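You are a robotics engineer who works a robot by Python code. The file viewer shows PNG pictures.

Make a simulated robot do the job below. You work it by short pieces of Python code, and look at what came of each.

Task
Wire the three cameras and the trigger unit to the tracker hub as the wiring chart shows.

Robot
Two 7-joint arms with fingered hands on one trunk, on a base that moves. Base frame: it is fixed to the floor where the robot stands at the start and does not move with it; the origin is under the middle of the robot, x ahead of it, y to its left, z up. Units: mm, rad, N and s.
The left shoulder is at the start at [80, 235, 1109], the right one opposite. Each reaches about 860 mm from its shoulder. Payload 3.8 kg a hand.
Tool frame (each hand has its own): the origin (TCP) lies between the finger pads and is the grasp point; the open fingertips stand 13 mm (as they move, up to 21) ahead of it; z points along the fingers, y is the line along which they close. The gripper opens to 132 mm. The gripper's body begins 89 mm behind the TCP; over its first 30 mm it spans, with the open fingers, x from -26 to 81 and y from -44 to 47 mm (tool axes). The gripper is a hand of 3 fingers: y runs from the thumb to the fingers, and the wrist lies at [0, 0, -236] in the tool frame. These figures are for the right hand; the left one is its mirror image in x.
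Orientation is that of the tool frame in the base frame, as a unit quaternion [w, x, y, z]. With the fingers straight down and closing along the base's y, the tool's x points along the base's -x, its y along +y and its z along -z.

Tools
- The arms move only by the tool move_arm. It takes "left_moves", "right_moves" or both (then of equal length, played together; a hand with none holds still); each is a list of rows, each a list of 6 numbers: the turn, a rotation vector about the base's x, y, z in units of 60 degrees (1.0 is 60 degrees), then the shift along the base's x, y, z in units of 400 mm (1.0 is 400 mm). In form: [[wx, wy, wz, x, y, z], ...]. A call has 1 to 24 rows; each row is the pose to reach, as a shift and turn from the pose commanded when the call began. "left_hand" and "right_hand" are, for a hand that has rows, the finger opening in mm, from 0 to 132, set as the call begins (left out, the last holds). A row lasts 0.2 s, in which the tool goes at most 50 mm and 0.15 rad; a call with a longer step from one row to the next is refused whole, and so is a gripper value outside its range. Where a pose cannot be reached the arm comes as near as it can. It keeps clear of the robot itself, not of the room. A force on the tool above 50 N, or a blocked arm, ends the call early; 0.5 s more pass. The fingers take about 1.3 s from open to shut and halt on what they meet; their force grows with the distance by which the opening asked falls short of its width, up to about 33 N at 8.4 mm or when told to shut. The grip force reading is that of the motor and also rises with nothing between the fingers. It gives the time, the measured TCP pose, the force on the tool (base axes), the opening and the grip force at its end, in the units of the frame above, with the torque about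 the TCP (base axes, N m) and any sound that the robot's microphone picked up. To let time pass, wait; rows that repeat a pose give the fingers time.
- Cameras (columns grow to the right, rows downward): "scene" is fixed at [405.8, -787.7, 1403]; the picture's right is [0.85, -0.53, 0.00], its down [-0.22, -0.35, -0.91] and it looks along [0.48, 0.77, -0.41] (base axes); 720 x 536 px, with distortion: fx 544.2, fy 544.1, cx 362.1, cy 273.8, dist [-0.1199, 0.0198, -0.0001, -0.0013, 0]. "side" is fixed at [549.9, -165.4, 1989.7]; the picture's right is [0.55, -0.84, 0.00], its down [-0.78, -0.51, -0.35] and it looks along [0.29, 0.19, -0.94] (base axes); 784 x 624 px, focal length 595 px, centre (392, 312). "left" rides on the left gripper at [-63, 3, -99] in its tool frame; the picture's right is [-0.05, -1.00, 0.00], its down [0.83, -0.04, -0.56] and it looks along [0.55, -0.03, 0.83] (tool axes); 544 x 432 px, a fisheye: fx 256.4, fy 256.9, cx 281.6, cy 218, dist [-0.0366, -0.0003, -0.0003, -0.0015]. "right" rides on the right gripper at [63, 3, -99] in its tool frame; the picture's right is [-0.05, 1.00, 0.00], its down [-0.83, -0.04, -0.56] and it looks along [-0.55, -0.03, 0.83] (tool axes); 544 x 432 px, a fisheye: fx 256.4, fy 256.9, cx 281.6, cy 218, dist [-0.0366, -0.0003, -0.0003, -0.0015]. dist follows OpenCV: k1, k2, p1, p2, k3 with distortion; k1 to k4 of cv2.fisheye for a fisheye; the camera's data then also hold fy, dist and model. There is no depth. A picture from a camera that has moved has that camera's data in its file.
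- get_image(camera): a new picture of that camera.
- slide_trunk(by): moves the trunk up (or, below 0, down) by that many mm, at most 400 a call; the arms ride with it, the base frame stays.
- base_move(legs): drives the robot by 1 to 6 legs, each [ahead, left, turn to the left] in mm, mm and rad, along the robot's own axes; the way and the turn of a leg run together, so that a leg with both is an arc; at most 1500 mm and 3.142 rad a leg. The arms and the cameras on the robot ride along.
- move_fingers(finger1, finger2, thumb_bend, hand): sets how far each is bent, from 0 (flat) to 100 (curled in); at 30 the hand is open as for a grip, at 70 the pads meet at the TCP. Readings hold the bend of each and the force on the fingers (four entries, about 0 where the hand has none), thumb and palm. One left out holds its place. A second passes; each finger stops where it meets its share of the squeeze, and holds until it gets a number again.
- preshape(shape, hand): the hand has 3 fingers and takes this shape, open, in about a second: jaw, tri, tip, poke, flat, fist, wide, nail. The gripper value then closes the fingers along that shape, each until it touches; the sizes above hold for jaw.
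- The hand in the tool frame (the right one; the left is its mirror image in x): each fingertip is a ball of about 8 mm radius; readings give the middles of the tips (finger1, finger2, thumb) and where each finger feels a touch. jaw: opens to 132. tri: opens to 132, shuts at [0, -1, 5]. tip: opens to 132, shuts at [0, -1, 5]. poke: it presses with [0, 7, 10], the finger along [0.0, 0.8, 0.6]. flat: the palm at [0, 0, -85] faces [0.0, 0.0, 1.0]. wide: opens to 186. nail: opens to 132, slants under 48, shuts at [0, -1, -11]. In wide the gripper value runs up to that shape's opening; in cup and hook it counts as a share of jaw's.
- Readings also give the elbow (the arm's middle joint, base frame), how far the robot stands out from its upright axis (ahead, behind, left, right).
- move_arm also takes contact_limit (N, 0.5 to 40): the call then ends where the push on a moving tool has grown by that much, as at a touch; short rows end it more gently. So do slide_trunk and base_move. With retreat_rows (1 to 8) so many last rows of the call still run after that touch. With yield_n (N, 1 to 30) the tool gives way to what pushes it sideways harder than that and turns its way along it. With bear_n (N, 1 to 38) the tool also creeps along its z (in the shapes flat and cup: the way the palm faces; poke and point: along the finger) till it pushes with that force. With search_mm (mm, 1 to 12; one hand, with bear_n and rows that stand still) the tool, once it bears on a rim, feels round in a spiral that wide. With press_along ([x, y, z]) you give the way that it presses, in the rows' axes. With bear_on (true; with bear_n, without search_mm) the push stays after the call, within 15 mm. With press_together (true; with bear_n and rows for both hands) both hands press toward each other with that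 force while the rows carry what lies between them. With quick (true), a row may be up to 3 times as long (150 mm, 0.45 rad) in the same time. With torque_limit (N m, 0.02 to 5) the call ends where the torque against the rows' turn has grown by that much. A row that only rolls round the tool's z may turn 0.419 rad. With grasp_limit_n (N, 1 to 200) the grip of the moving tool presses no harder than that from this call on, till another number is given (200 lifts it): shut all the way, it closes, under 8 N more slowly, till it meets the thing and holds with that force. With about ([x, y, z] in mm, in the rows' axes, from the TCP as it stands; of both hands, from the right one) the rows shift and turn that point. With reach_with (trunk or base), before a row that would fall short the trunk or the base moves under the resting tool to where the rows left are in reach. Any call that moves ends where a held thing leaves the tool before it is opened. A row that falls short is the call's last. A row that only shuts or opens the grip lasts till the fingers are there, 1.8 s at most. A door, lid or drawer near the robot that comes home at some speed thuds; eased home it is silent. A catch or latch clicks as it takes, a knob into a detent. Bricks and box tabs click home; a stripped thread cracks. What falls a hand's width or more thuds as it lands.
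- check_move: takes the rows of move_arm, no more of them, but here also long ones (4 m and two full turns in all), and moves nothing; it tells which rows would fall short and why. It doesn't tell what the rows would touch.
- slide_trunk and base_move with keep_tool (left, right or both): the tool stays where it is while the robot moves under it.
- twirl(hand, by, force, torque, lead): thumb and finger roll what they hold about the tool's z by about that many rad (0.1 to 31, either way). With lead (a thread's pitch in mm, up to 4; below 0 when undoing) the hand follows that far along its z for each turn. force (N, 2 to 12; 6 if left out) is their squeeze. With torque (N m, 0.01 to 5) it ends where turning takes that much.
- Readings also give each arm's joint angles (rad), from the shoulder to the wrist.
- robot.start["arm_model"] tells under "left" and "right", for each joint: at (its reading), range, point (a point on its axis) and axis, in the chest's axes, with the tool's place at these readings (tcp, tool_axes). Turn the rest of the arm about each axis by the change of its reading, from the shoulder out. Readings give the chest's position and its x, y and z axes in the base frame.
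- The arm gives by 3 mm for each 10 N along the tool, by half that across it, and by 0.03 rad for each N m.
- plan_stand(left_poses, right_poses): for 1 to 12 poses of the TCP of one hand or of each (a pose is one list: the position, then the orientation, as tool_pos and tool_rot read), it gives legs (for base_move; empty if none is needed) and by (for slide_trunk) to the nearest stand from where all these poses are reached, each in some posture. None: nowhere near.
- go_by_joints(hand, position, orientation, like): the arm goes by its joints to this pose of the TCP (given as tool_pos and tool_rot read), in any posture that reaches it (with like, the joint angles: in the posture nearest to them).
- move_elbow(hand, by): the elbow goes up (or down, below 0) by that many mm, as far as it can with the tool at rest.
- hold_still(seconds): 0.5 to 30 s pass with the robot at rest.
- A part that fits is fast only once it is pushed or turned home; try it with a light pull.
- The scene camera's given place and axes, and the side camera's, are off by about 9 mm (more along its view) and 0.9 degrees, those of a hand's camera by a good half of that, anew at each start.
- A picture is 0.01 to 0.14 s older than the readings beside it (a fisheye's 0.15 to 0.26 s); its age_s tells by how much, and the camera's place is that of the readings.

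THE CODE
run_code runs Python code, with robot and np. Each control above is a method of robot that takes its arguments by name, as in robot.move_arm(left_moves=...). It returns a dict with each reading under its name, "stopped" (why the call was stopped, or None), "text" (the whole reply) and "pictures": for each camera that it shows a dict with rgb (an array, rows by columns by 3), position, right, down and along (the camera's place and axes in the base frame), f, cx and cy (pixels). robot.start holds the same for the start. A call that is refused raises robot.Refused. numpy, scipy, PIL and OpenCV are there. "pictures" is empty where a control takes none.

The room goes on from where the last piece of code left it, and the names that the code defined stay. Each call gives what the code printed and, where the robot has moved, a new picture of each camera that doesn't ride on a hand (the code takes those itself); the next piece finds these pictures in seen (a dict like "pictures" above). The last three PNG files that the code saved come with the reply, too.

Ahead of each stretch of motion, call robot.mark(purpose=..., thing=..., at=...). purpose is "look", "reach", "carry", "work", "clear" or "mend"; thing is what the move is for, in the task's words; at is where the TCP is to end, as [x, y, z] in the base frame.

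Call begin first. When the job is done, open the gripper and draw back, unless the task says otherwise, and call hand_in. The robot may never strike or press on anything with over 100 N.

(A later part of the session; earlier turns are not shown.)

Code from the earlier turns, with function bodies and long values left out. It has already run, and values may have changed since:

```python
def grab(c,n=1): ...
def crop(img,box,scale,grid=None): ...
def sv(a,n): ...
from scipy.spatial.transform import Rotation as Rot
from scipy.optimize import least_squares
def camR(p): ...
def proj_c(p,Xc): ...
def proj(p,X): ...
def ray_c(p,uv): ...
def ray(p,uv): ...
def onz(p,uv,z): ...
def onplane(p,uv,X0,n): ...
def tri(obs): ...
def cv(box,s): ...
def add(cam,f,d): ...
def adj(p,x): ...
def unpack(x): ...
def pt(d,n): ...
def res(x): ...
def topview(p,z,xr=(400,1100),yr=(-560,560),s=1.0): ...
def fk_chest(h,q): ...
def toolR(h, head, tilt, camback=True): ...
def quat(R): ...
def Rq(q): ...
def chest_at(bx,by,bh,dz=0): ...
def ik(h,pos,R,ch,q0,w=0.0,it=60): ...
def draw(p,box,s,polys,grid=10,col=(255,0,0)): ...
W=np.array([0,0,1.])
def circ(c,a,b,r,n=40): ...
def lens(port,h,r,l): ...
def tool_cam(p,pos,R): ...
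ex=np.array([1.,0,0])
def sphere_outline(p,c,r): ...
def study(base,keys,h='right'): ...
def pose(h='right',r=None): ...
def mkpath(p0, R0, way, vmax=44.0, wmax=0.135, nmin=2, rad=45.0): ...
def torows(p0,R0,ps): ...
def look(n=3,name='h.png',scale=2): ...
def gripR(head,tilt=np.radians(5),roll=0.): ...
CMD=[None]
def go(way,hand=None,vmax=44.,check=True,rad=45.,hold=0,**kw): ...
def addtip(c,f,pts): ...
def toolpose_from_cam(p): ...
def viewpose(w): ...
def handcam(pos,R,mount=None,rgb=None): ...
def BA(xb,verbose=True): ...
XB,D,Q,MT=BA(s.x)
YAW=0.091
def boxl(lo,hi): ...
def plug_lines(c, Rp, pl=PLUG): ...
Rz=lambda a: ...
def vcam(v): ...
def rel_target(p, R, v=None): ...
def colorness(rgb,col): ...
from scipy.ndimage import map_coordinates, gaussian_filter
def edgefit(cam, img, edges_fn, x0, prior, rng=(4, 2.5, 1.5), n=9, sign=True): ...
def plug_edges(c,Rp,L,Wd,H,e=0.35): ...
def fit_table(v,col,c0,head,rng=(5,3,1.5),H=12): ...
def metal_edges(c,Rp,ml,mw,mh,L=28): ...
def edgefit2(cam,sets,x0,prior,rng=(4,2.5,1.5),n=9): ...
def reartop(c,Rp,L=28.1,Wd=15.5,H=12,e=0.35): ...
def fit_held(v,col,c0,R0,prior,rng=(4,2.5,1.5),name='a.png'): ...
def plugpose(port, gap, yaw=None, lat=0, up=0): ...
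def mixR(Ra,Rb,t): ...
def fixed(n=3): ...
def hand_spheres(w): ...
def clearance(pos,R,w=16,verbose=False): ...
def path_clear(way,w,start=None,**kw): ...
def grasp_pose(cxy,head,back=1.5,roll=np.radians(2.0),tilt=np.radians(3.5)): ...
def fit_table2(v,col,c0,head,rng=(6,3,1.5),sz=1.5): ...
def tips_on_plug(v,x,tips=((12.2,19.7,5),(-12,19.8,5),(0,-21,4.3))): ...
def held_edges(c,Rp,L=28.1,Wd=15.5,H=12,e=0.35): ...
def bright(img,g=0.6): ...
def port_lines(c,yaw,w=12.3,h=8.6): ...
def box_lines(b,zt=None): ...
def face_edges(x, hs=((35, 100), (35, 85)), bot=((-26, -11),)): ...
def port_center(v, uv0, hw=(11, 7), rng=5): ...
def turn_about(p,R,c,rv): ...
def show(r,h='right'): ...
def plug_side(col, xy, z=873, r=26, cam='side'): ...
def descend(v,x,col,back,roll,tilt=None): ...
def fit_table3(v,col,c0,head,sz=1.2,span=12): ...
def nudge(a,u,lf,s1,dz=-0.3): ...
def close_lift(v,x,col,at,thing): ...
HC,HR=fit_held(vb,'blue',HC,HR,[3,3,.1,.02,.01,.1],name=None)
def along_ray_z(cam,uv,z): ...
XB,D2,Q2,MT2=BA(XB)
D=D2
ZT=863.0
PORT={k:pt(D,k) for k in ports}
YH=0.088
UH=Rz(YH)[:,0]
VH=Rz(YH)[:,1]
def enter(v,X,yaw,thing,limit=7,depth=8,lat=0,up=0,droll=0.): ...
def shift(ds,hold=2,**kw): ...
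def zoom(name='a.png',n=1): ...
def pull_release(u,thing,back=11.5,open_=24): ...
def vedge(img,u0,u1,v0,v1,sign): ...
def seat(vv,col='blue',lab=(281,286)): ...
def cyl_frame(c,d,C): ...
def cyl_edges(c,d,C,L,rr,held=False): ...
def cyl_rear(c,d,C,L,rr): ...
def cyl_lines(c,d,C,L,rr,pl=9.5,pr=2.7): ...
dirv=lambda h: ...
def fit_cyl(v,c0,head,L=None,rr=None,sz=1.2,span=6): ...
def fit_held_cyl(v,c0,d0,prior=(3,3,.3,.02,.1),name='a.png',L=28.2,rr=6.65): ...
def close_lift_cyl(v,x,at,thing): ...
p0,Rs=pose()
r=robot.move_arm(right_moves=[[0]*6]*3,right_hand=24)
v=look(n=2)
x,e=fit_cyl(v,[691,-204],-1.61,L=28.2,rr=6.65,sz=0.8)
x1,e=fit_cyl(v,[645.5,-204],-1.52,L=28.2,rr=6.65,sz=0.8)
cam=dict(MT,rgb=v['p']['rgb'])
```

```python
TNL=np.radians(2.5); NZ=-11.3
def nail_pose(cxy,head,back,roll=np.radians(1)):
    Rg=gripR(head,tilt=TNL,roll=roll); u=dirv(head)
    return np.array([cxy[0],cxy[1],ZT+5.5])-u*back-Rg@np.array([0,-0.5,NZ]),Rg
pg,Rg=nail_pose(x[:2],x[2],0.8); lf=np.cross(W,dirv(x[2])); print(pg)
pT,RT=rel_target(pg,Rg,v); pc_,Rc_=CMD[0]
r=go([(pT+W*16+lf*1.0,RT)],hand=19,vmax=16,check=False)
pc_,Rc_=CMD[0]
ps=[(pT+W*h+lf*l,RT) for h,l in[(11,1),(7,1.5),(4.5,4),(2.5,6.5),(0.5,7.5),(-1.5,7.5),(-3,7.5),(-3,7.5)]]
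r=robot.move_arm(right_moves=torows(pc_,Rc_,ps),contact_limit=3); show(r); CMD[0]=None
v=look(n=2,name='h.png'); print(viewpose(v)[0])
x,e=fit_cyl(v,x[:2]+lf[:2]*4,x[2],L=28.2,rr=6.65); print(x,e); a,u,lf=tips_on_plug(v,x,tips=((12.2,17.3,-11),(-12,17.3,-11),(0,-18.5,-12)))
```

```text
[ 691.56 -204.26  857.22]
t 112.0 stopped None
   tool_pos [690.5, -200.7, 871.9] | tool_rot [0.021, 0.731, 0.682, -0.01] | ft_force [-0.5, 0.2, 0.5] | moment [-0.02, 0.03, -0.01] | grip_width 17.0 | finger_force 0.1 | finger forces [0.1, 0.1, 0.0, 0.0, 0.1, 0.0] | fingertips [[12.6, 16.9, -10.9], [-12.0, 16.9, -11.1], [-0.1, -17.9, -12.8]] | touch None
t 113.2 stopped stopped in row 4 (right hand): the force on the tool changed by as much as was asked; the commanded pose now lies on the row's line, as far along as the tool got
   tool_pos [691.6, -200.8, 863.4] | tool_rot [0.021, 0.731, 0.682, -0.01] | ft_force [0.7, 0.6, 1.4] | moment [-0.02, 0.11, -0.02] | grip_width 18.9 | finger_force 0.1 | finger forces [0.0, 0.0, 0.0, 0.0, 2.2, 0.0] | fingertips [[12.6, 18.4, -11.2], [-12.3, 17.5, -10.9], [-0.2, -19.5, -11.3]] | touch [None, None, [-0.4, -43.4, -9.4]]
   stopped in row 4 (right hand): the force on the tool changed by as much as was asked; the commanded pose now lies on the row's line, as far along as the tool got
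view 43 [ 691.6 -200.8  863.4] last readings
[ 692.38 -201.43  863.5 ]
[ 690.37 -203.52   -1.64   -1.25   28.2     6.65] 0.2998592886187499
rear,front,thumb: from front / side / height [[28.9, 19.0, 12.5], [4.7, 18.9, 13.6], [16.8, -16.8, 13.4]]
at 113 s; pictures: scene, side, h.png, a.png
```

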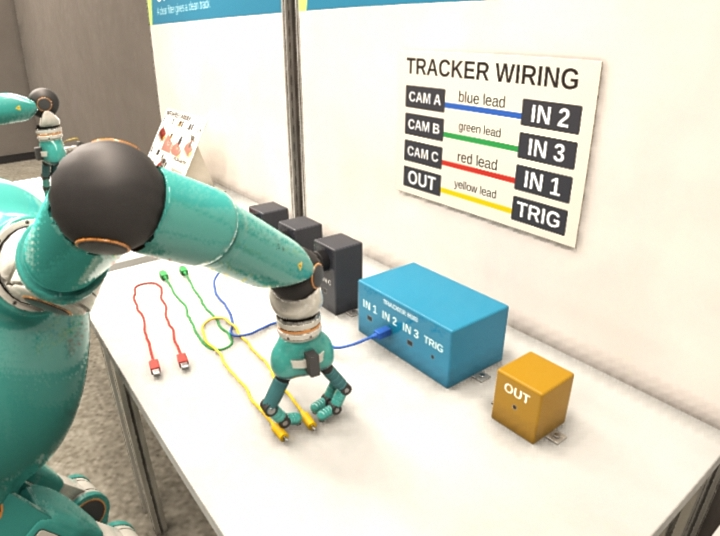

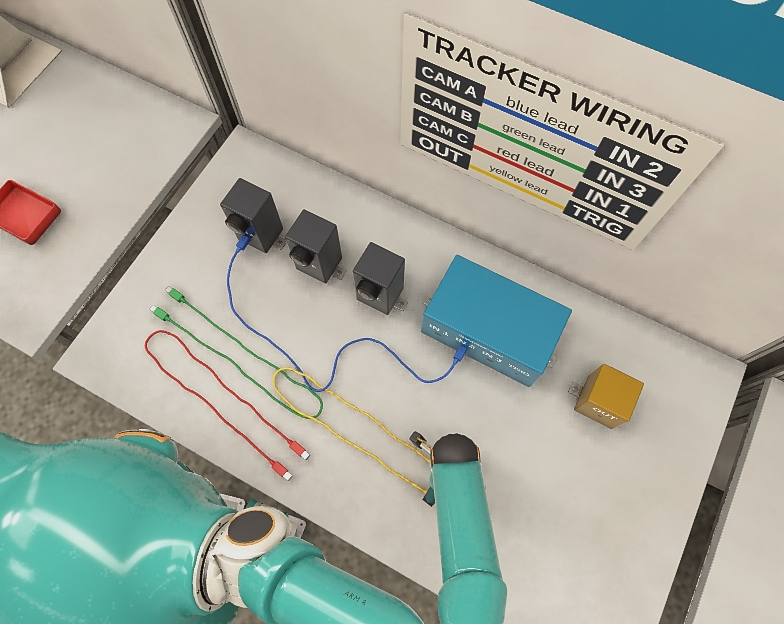

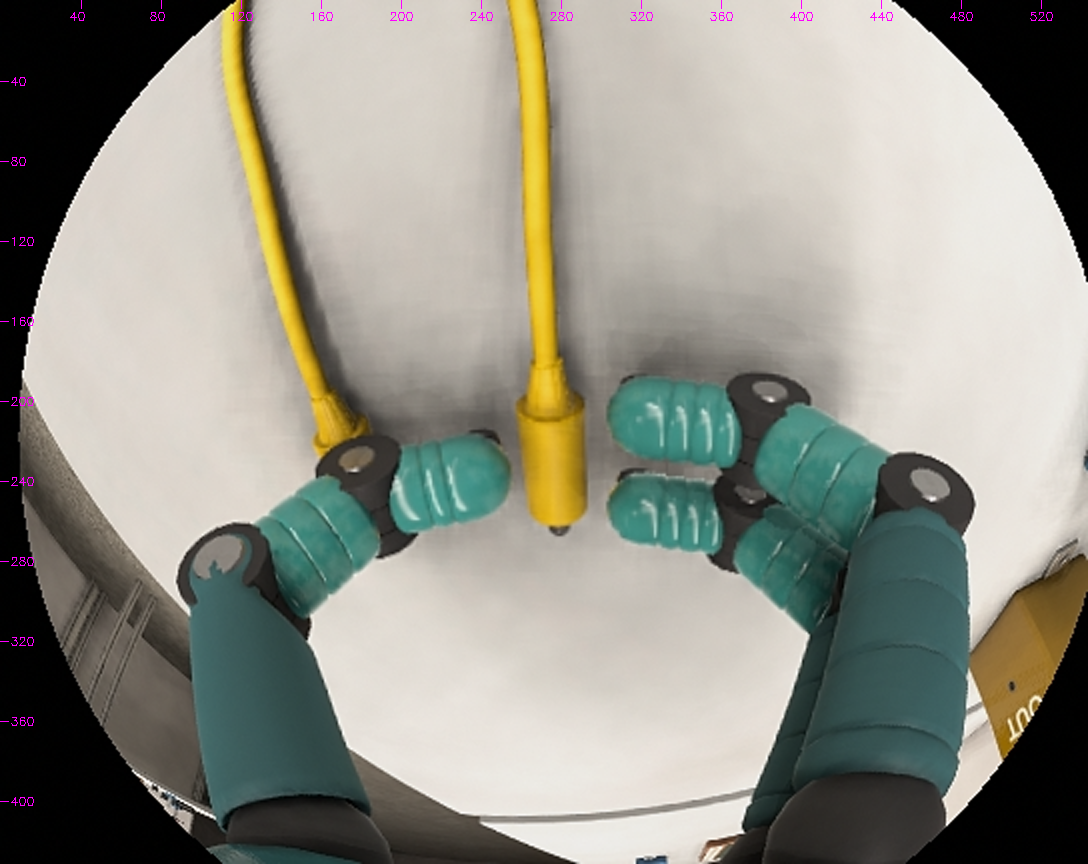

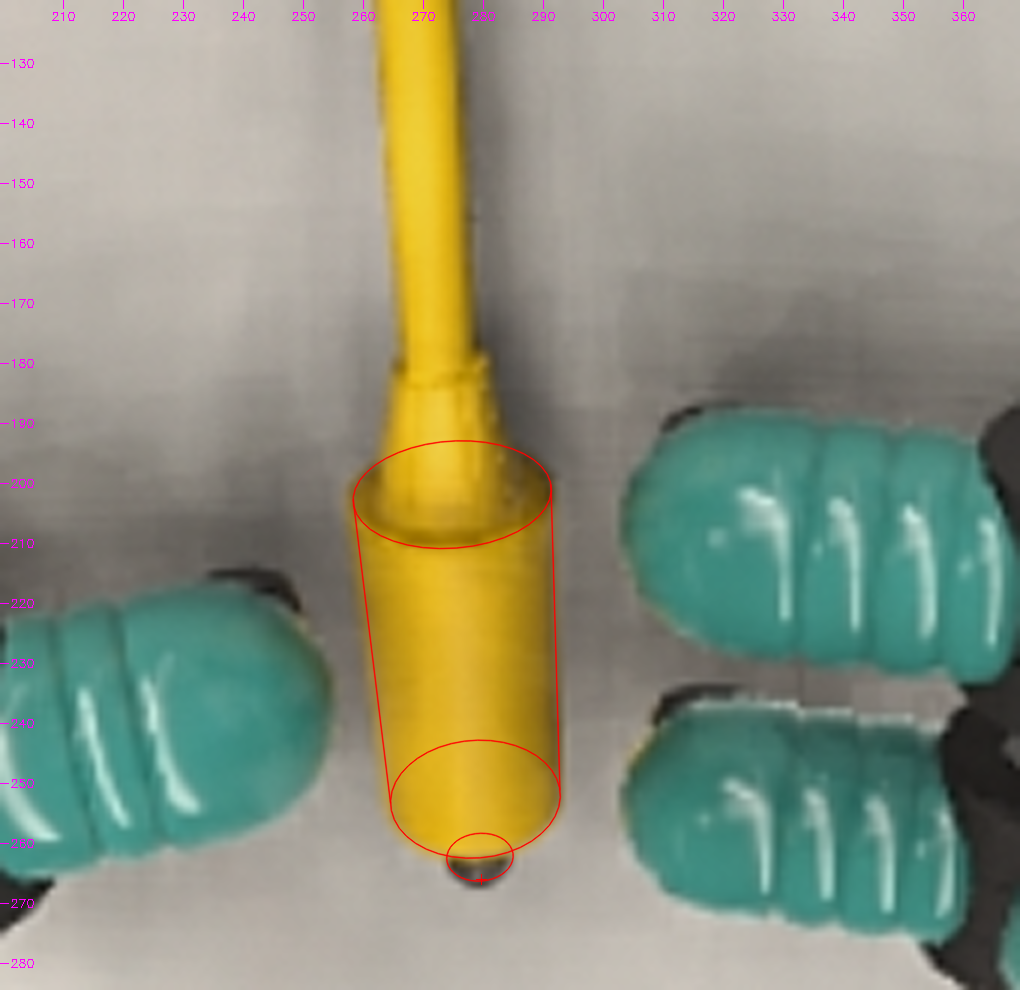

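```python
r=shift([lf*l+u*f_-W*h for l,f_,h in[(3,.5,-.5),(7,1.2,.5),(10,1.5,2.5),(10.5,1.5,4.5),(10.5,1.5,6.5),(10.5,1.5,8),(10.5,1.5,9.5)]],hold=1,contact_limit=3)
v=look(n=2,name=None); print(viewpose(v)[0])
x,e=fit_cyl(v,x[:2]+lf[:2]*8,x[2],L=28.2,rr=6.65); print(x,e); a,u,lf=tips_on_plug(v,x,tips=((12.2,17.3,-11),(-12,17.3,-11),(0,-18.5,-12)))
```

```text
t 115.1 stopped stopped in row 7 (right hand): the force on the tool changed by as much as was asked; the commanded pose now lies on the row's line, as far along as the tool got
   tool_pos [700.3, -203.6, 857.4] | tool_rot [0.021, 0.731, 0.682, -0.01] | ft_force [-0.5, -1.0, 1.0] | moment [0.01, 0.02, -0.03] | grip_width 19.6 | finger_force 0.2 | finger forces [0.1, 0.0, 0.0, 0.1, 0.5, 0.0] | fingertips [[12.7, 17.5, -10.7], [-12.3, 17.5, -10.9], [-0.2, -19.5, -11.3]] | touch [None, None, [-0.2, -18.4, -3.7]]
   stopped in row 7 (right hand): the force on the tool changed by as much as was asked; the commanded pose now lies on the row's line, as far along as the tool got
view 44 [ 700.3 -203.6  857.4] last readings
[ 701.08 -203.77  857.26]
[ 697.48 -201.22   -1.58    1.06   28.2     6.65] 0.46438617814961103
rear,front,thumb: from front / side / height [[23.1, 21.5, 4.0], [-1.1, 20.0, 5.0], [13.2, -15.0, 4.9]]
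at 115 s; pictures: scene, side, a.png
```

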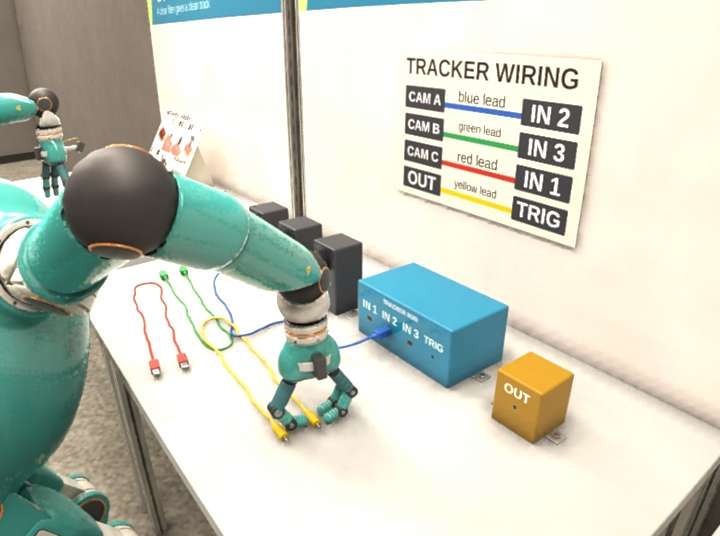

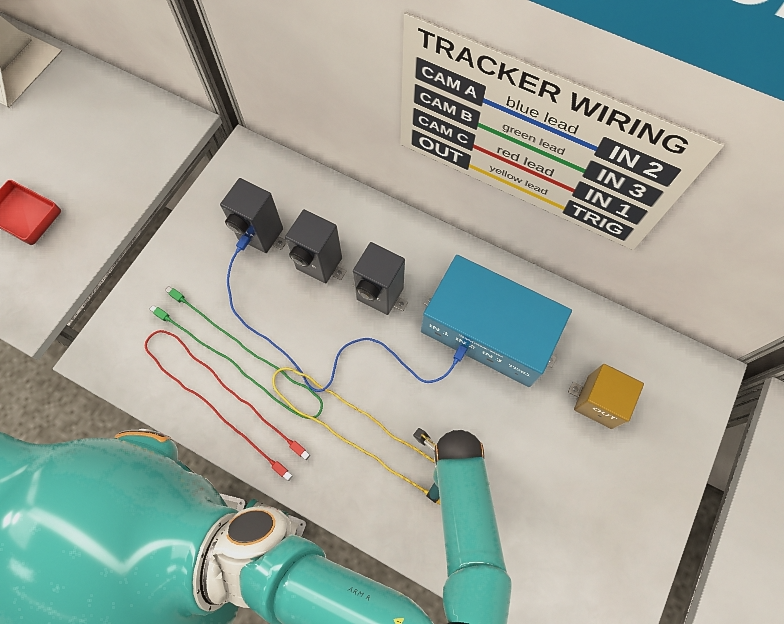

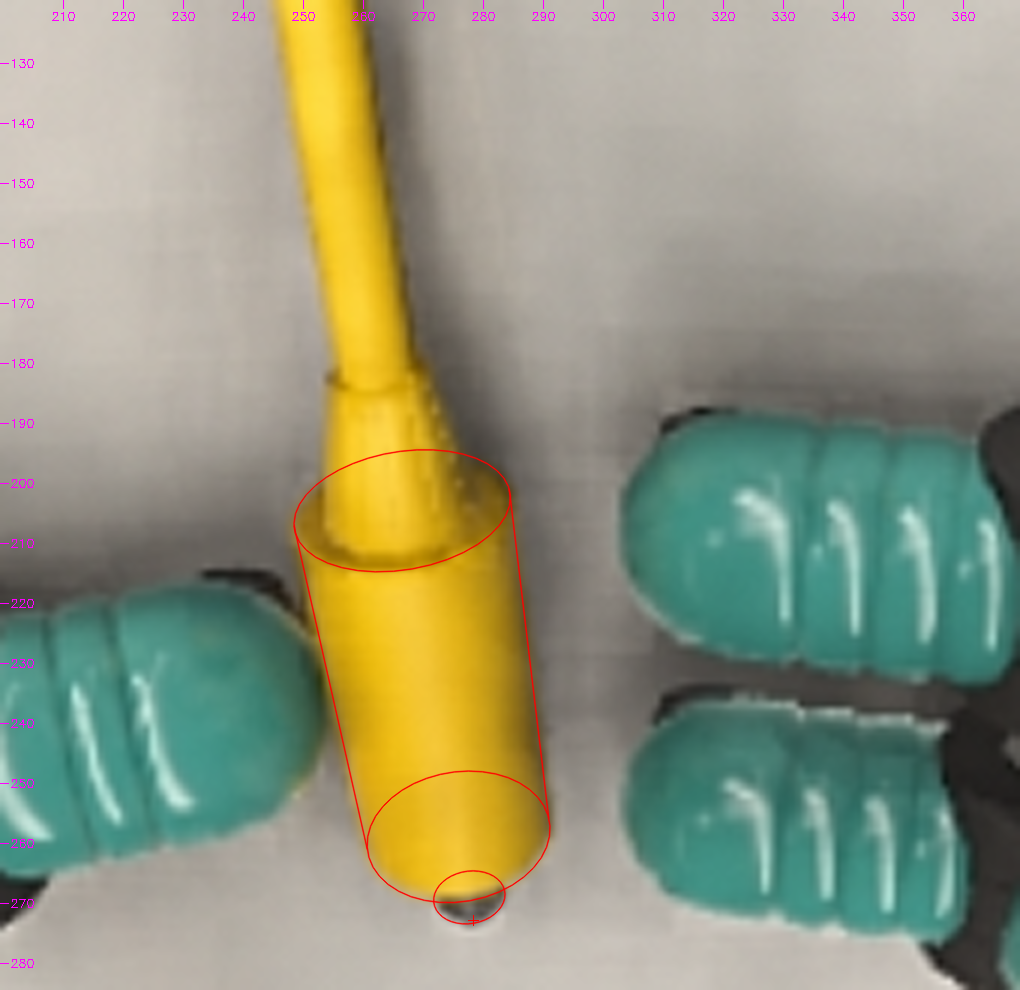

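```python
r=shift([-u*2+W*.6-lf*.3,-u*3.5-lf*.5-W*.3],hold=2)
v=look(n=2,name=None); print(viewpose(v)[0])
x,e=fit_cyl(v,x[:2],x[2],L=28.2,rr=6.65); print(x,e); a,u,lf=tips_on_plug(v,x,tips=((12.2,17.3,-11),(-12,17.3,-11),(0,-18.5,-12)))
```

```text
t 116.0 stopped None
   tool_pos [701.0, -201.2, 858.6] | tool_rot [0.022, 0.731, 0.682, -0.009] | ft_force [0.6, 0.1, 0.5] | moment [0.02, 0.0, 0.01] | grip_width 19.6 | finger_force 0.1 | finger forces [0.0, 0.0, 0.1, 0.0, 0.1, 0.1] | fingertips [[12.3, 17.4, -11.7], [-12.3, 17.5, -10.9], [-0.2, -19.5, -11.3]] | touch None
view 45 [ 701.  -201.2  858.6] last readings
[ 701.94 -201.    858.1 ]
[ 698.55 -202.08   -1.57    1.06   28.2     6.65] 0.48252115882879176
rear,front,thumb: from front / side / height [[26.6, 21.3, 4.8], [2.5, 19.6, 5.9], [16.9, -15.3, 5.7]]
at 116 s; pictures: scene, side, a.png
```

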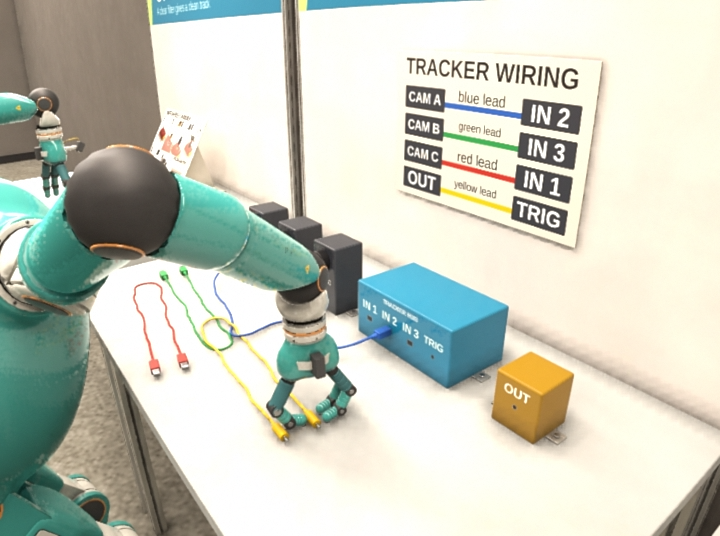

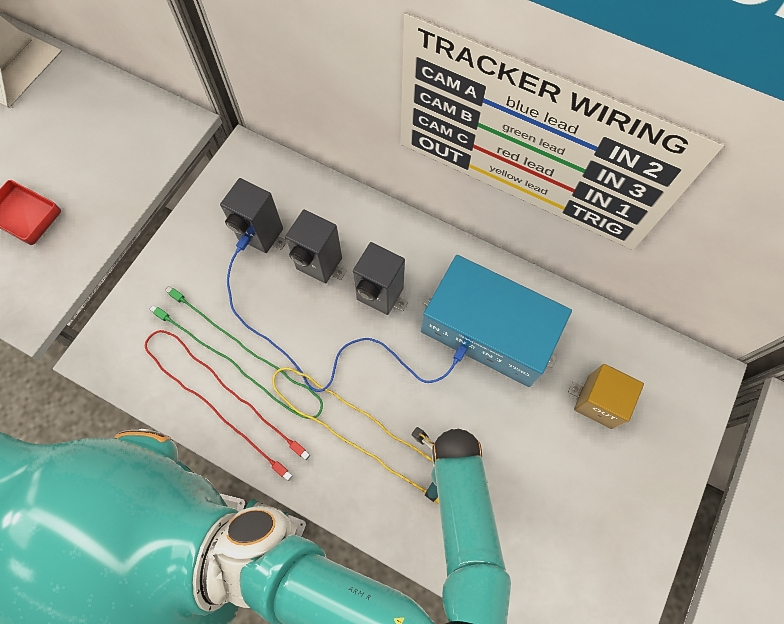

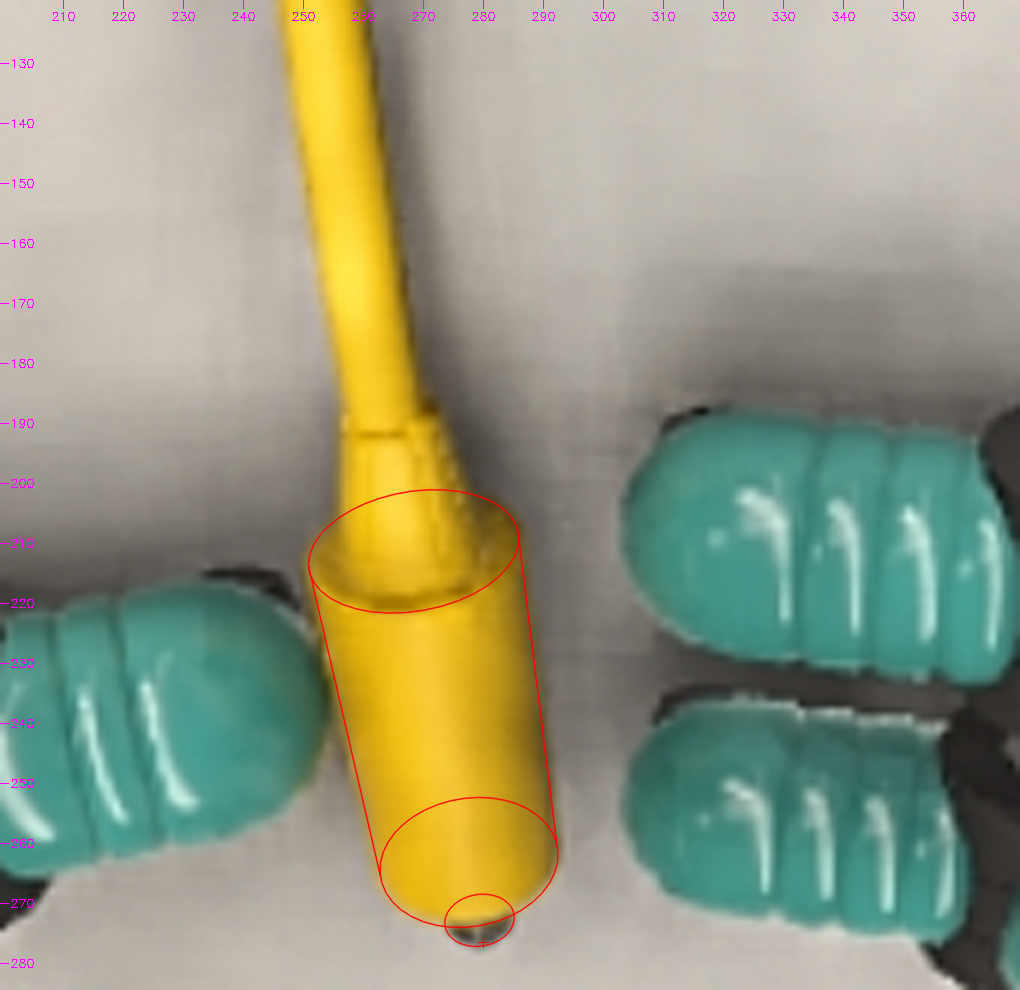

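```python
pos,R=viewpose(v); c0=R.T@(np.r_[x[:2],ZT+x[5]+x[3]]-pos); d0=R.T@dirv(x[2]-0.06); print(c0,d0)
r=shift([u*1.5-W*.3],hold=1)
r=robot.move_arm(right_moves=[[0]*6]*3,bear_n=3); show(r)
r=robot.move_arm(right_moves=[[0]*6]*5,right_hand=0,grasp_limit_n=6,bear_n=3); show(r)
v1=look(n=1,name=None)
r=shift([W*7,W*14],hold=3)
v2=look(n=2,name=None)
YC,YD=fit_held_cyl(v2,c0+np.array([1.5,2,0]),d0,name=None)
sv(np.hstack([crop(w['p']['rgb'],(235,180,320,290),7,10) for w in(v1,v2)]),'a.png')
```

```text
[ -1.86  -3.06 -12.61] [-1.    0.01  0.04]
t 116.6 stopped None
   tool_pos [701.6, -201.6, 857.4] | tool_rot [0.022, 0.731, 0.682, -0.009] | ft_force [-0.6, 0.6, 2.1] | moment [0.05, -0.03, 0.02] | grip_width 19.5 | finger_force 0.0 | finger forces [0.8, 0.0, 0.0, 0.0, 0.7, 0.0] | fingertips [[12.0, 17.2, -10.9], [-12.3, 17.5, -10.9], [-0.2, -19.5, -11.3]] | touch [[16.1, 11.8, -2.8], None, [-0.7, -18.8, -3.9]]
t 117.4 stopped None
   tool_pos [701.2, -201.7, 857.6] | tool_rot [0.022, 0.73, 0.683, -0.011] | ft_force [-0.1, 0.1, 2.3] | moment [0.03, 0.03, -0.03] | grip_width 19.1 | finger_force 0.1 | finger forces [1.1, 0.0, 0.1, 0.0, 1.9, 0.1] | fingertips [[12.0, 17.2, -10.9], [-12.3, 17.5, -10.9], [-0.4, -18.3, -12.2]] | touch [[15.9, 12.3, -2.6], None, [1.5, -17.5, -2.9]]
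t 118.7 stopped None
   tool_pos [701.8, -202.0, 856.9] | tool_rot [0.022, 0.732, 0.681, -0.009] | ft_force [0.5, -0.3, 2.9] | moment [0.03, -0.03, -0.01] | grip_width 11.3 | finger_force 5.6 | finger forces [4.1, 2.0, 0.1, 0.1, 3.9, 0.0] | fingertips [[12.2, 12.1, -10.9], [-11.7, 13.1, -11.3], [-0.4, -14.7, -12.9]] | touch [[11.3, 7.6, -7.1], [-12.1, 5.9, -10.7], [-0.5, -8.1, -11.5]]
view 46 [ 701.8 -202.   856.9] last readings
t 119.7 stopped None
   tool_pos [700.9, -201.6, 869.2] | tool_rot [0.021, 0.731, 0.682, -0.01] | ft_force [-0.4, -0.1, -0.7] | moment [-0.01, 0.0, -0.01] | grip_width 10.9 | finger_force 6.2 | finger forces [2.0, 1.9, 0.0, 0.1, 3.9, 0.0] | fingertips [[12.2, 12.1, -10.9], [-11.7, 13.1, -11.3], [-0.4, -14.7, -12.9]] | touch [[11.0, 6.5, -10.0], [-12.1, 6.1, -10.2], [0.3, -8.1, -10.6]]
view 47 [ 700.9 -201.6  869.2] last readings
held shift [-0.17 -0.41 -0.16] pitch(down),yaw [-1.75  2.47] rms 0.58 c [ -0.52  -1.47 -12.76] d [-0.999, 0.05, 0.013]
at 120 s; pictures: scene, side, a.png
```

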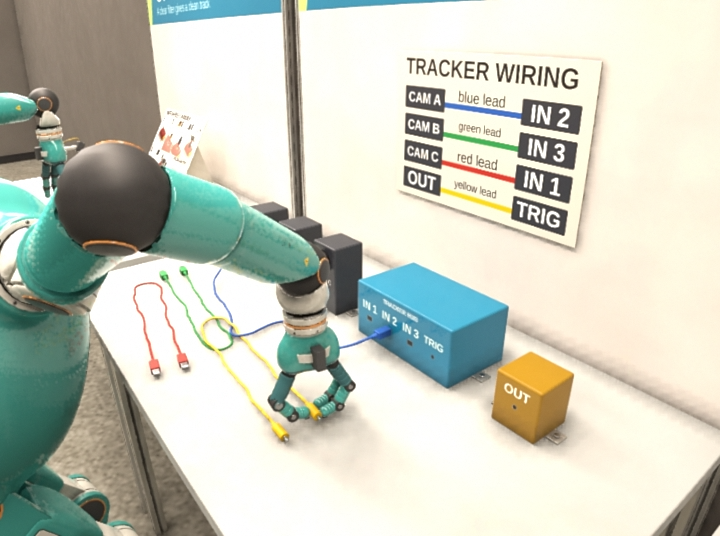

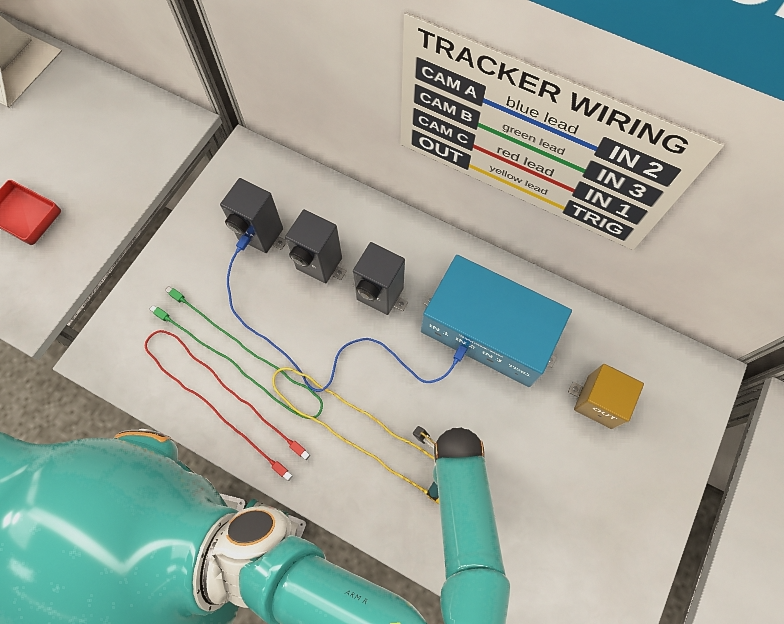

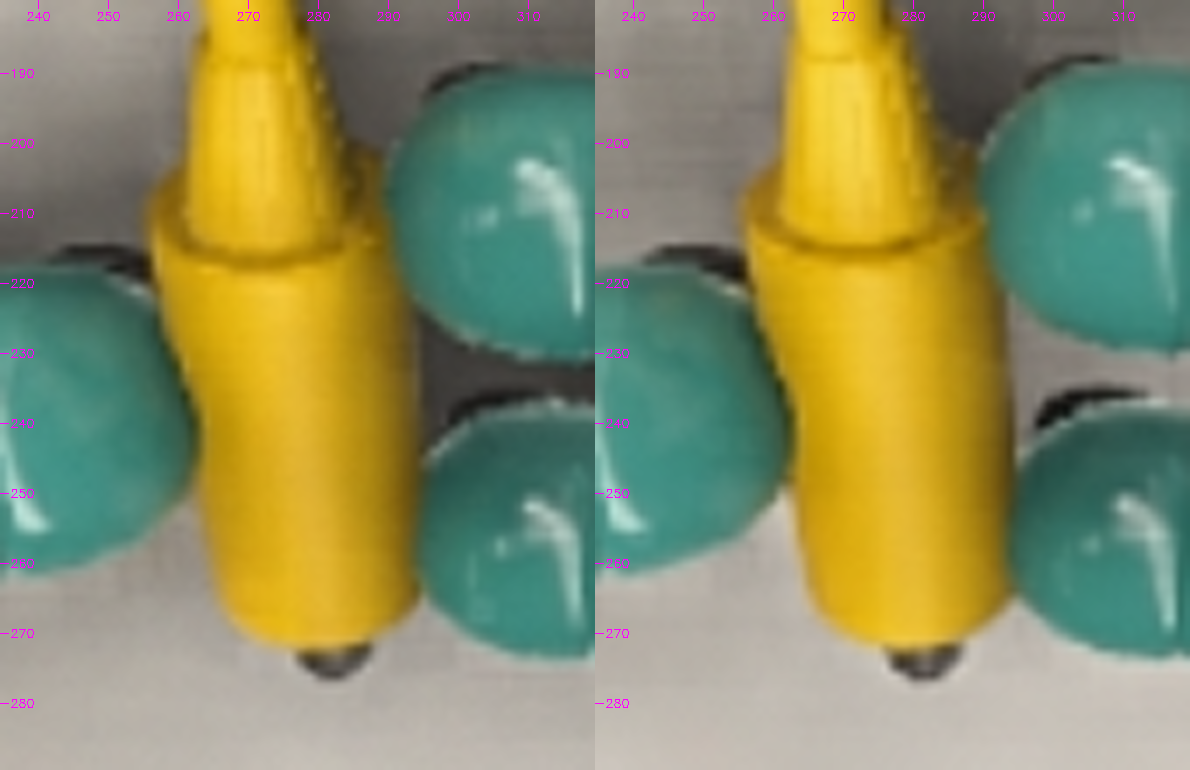

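```python
r=robot.move_arm(right_moves=[[0]*6]*6,right_hand=0,grasp_limit_n=18); show(r)
v3=look(n=2,name=None)
YC,YD=fit_held_cyl(v3,YC,YD,name=None)
sv(np.hstack([crop(w['p']['rgb'],(235,180,320,290),7,10) for w in(v2,v3)]),'a.png')
```

```text
t 121.0 stopped None
   tool_pos [700.9, -201.6, 869.1] | tool_rot [0.021, 0.731, 0.682, -0.01] | ft_force [-0.4, 0.0, 0.1] | moment [0.01, -0.03, 0.0] | grip_width 8.4 | finger_force 17.7 | finger forces [7.3, 7.4, 0.0, 0.0, 14.5, 0.0] | fingertips [[12.4, 11.2, -11.3], [-11.9, 12.2, -11.9], [0.7, -13.0, -12.7]] | touch [[11.3, 5.8, -9.7], [-11.8, 5.9, -9.9], [-0.2, -7.7, -11.5]]
view 48 [ 700.9 -201.6  869.1] last readings
held shift [0.14 0.09 0.01] pitch(down),yaw [0.86 0.15] rms 0.59 c [ -0.38  -1.39 -12.75] d [-0.998, 0.053, 0.028]
at 121 s; pictures: scene, side, a.png
```

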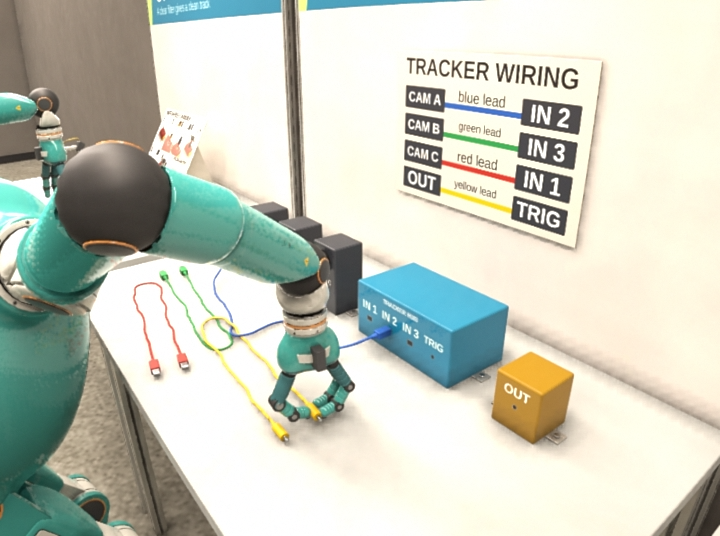

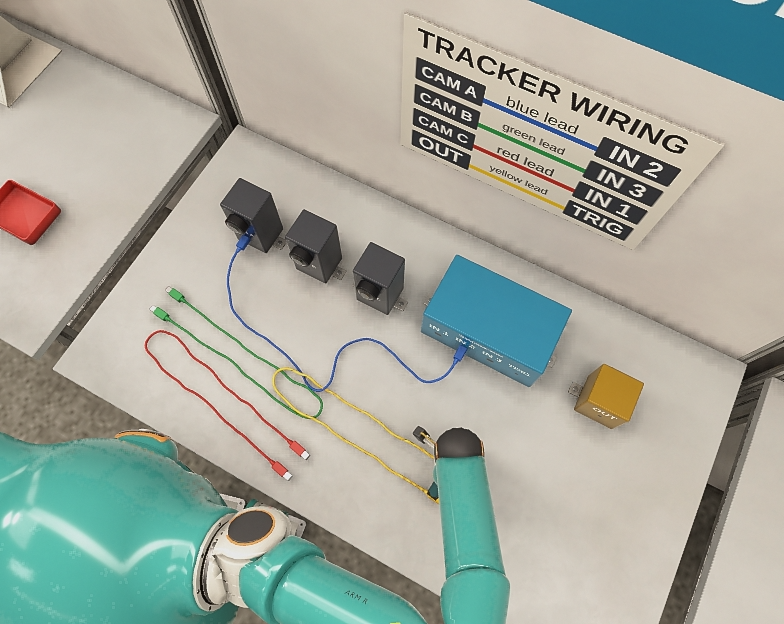

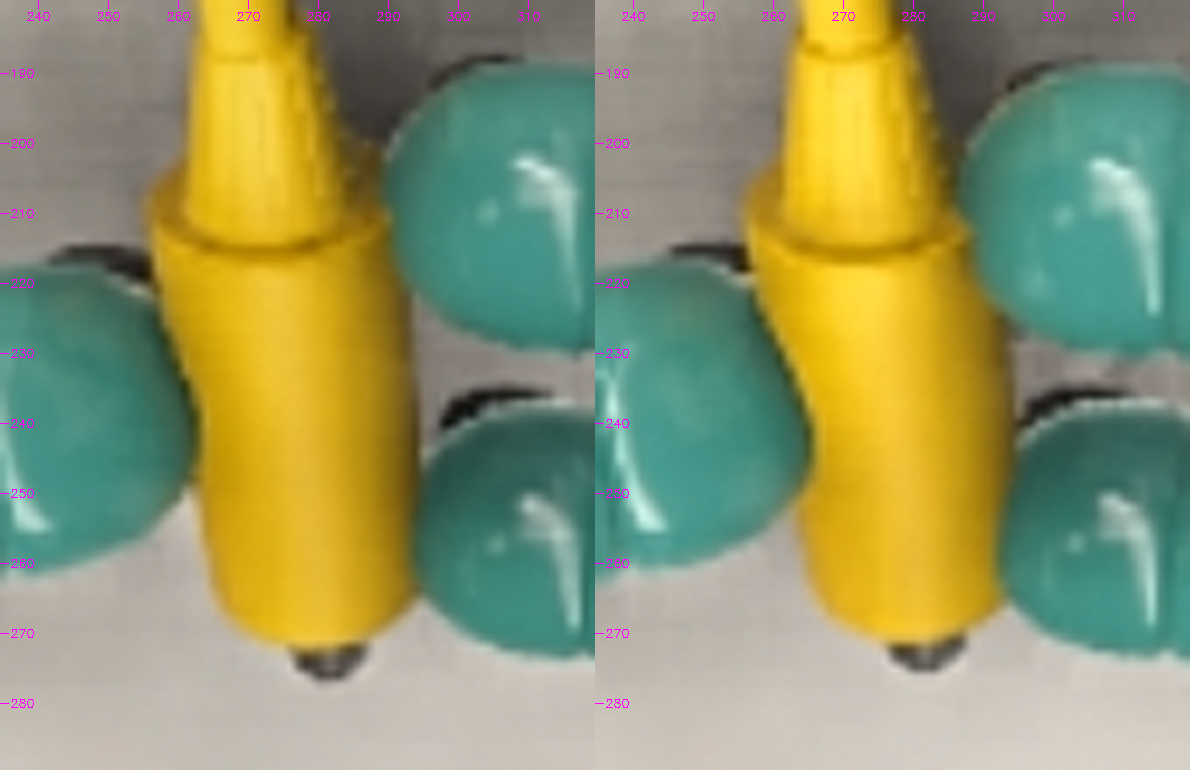

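```python
TIP=[26.]
def plugpose(port,gap,yaw=None,lat=0,up=0):
    Rp=Rz(YAW if yaw is None else yaw); c=port-Rp[:,0]*(gap+TIP[0])+Rp[:,1]*lat+W*up
    R=Rp@HR.T; return c-R@HC,R
def set_cyl(c,d):
    d=d/np.linalg.norm(d); up=np.array([0,0,-1.]); l=np.cross(up,d); l/=np.linalg.norm(l); TIP[0]=23.3
    return c,np.array([d,l,np.cross(d,l)]).T
HC,HR=set_cyl(YC,np.array([-1,0.052,0.02])); print(HR)
pt_,Rt=plugpose(PORT['TRIG'],7,yaw=YH); CMD[0]=None; p0,Rs=pose()
robot.mark(purpose='carry',thing='yellow lead to TRIG',at=list(map(float,pt_)))
way=[(np.array([722,-207,897.]),mixR(Rs,Rt,0.12)),(pt_-UH*40+W*3,mixR(Rs,Rt,0.97)),(pt_,Rt)]
print(pt_)
r=go(way,rad=50,vmax=42,hold=3)
v=look(n=2,name='h.png'); cc=vcam(v); print(viewpose(v)[0])
sv(draw(dict(cc,rgb=bright(cc['rgb'])),(245,195,325,315),9,[circ(PORT['TRIG'],VH,W,3)],10),'a.png')
```

```text
[[-1.    0.05 -0.02]
 [ 0.05  1.    0.  ]
 [ 0.02  0.   -1.  ]]
[ 884.44 -215.41  893.28]
t 124.7 stopped None
   tool_pos [884.9, -213.7, 893.1] | tool_rot [0.01, -0.017, 1.0, 0.001] | ft_force [0.1, 0.9, -1.0] | moment [-0.02, -0.02, -0.03] | grip_width 8.3 | finger_force 17.6 | finger forces [7.5, 7.1, 0.0, 0.0, 14.4, 0.0] | fingertips [[12.4, 11.2, -11.3], [-11.9, 12.2, -11.9], [0.7, -13.0, -12.7]] | touch [[11.0, 6.7, -10.0], [-12.2, 6.2, -10.6], [0.2, -8.2, -10.3]]
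view 49 [ 884.9 -213.7  893.1] last readings
[ 885.63 -213.79  893.83]
at 125 s; pictures: scene, side, h.png, a.png
```

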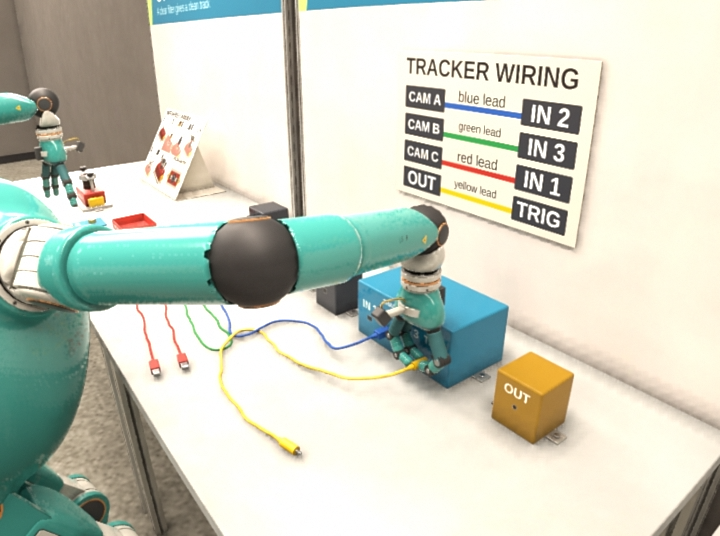

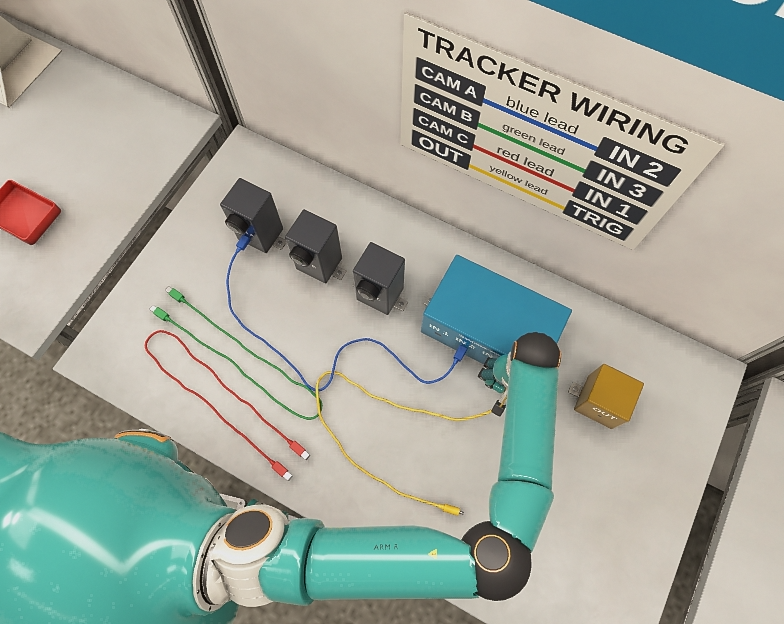

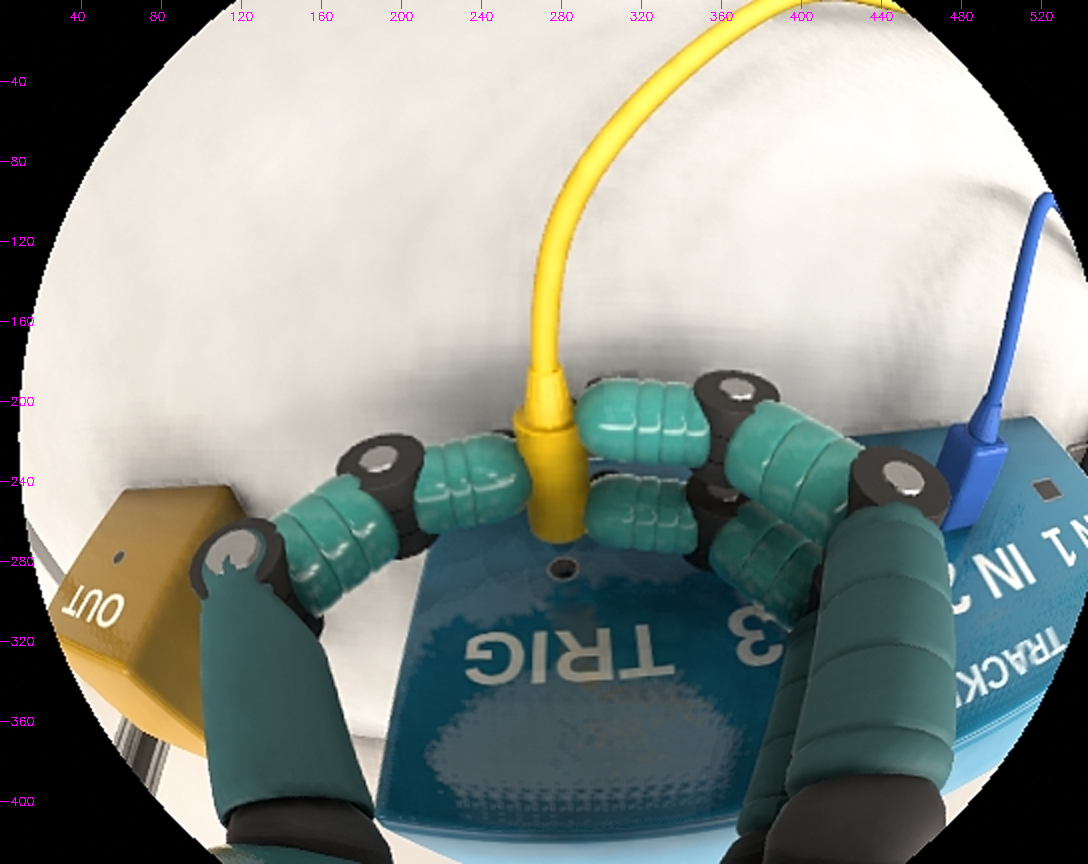

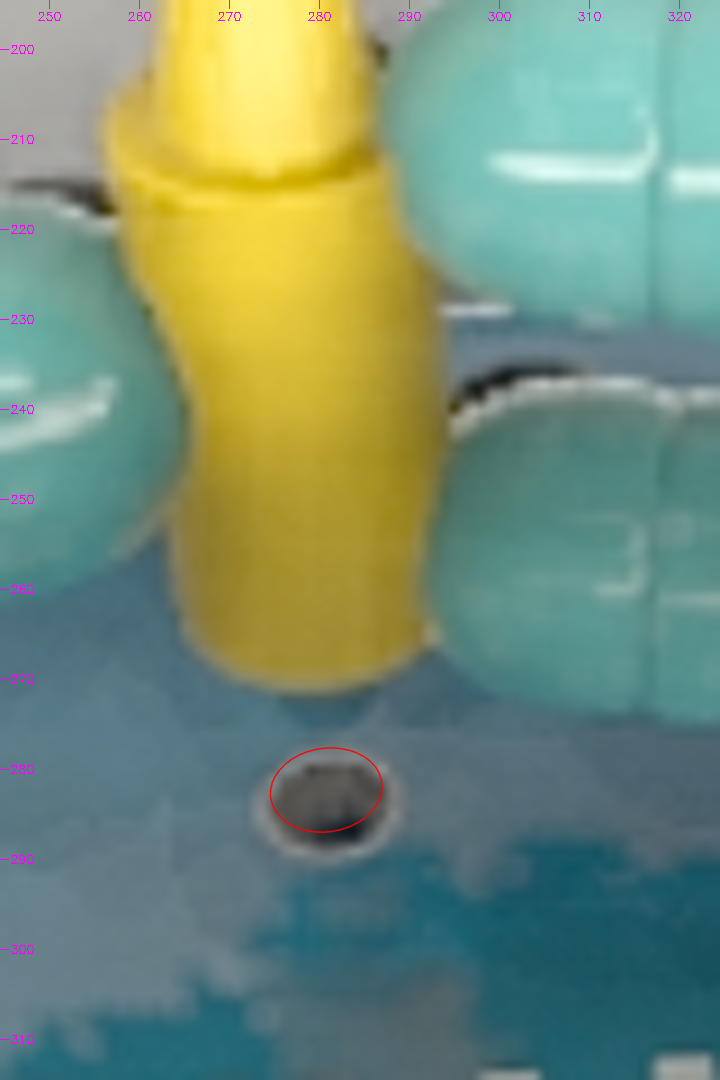

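```python
def blob(v,uv,rad=7,thr=0.5):
    g=gaussian_filter(v['p']['rgb'].astype(float).max(2),0.5); u0,v0=int(round(uv[0])),int(round(uv[1])); s_=g[v0-rad:v0+rad+1,u0-rad:u0+rad+1]
    lo=s_[rad-1:rad+2,rad-1:rad+2].mean(); hi=np.median(np.r_[s_[0],s_[-1],s_[:,0],s_[:,-1]]); w_=np.clip((hi-s_)/(hi-lo),0,1); w_=np.clip((w_-.3)/.4,0,1)
    j,i=np.meshgrid(np.arange(-rad,rad+1),np.arange(-rad,rad+1)); return np.array([u0+(w_*j).sum()/w_.sum(),v0+(w_*i).sum()/w_.sum()])
def pnp(v,obs,sp=(1.3,1.3,1.1)):
    pos,R=viewpose(v)
    def cam(e): return handcam(pos+e[:3],Rot.from_rotvec(e[3:]).as_matrix()@R,MT2)
    X=np.array([PORT[k] if k in PORT else pt(D,k) for k in obs]); uv=np.array([o[:2] for o in obs.values()]); sg=np.array([o[2] for o in obs.values()])
    s_=least_squares(lambda e:np.r_[((proj(cam(e),X)-uv)/sg[:,None]).ravel(),e/np.r_[sp,.002,.002,.002]],np.zeros(6))
    e=s_.x; print('pose fix',e[:3].round(2),(e[3:]*1e3).round(1),'res',(proj(cam(e),X)-uv).round(1).tolist()); return e
def port_offset(v,uv,name,e,yaw):
    # port's place, from the ray and the corrected height, against the held plug's tip; in the port's axes (ahead, left, up)
    pos,R=viewpose(v); pos=pos+e[:3]; R=Rot.from_rotvec(e[3:]).as_matrix()@R; cam=handcam(pos,R)
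    X=tri([(cam,uv)]*1) if False else None
    d=ray(cam,uv); X=cam['position']+d*((PORT[name]-cam['position'])@d)
    tip=pos+R@(HC+HR[:,0]*TIP[0]); o=(X-tip)@Rz(yaw); ang=np.degrees(Rot.from_matrix(Rz(yaw).T@R@HR).as_euler('ZYX'))
    print('port from tip (ahead,left,up)',o.round(2),'plug yaw,pitch,roll',ang.round(1)); return o
b1_=blob(v,(523,244.5),8); b2_=blob(v,(59.3,278.3),5); print(b1_,b2_)
e=pnp(v,{'TRIG':(280.9,283.9,.3),'IN1':(*b1_,.5),'OUT':(*b2_,.5),'H.bFL':(516,208,1.2),'H.tFR':(187.5,411,2),'O.bFR':(61,244.5,1),'O.bFL':(115,242,1)})
c_,d_=fit_held_cyl(v,HC,HR[:,0],prior=(2,2,.1,.01,.05),name='b.png'); HC,HR=set_cyl(c_,d_)
o=port_offset(v,(280.9,283.9),'TRIG',e,YH); print(proj(MT,HC+HR[:,0]*(TIP[0]-2.6)))
```

```text
[522.95 244.36] [ 58.9  278.26]
pose fix [-0.09 -0.1  -0.95] [0.6 0.2 1.6] res [[0.0, -0.0], [0.0, 0.0], [0.7, 0.2], [1.1, -0.6], [-2.1, -1.8], [0.0, -0.1], [-2.0, -0.0]]
held shift [ 0.32 -0.08 -0.01] pitch(down),yaw [ 0.06 -1.38] rms 0.56 c [ -0.06  -1.47 -12.75] d [-0.999, 0.028, 0.021]
port from tip (ahead,left,up) [ 6.16 -0.75  0.46] plug yaw,pitch,roll [-1.4  0.   0. ]
[[280.76 270.77]]
at 125 s; pictures: b.png
```

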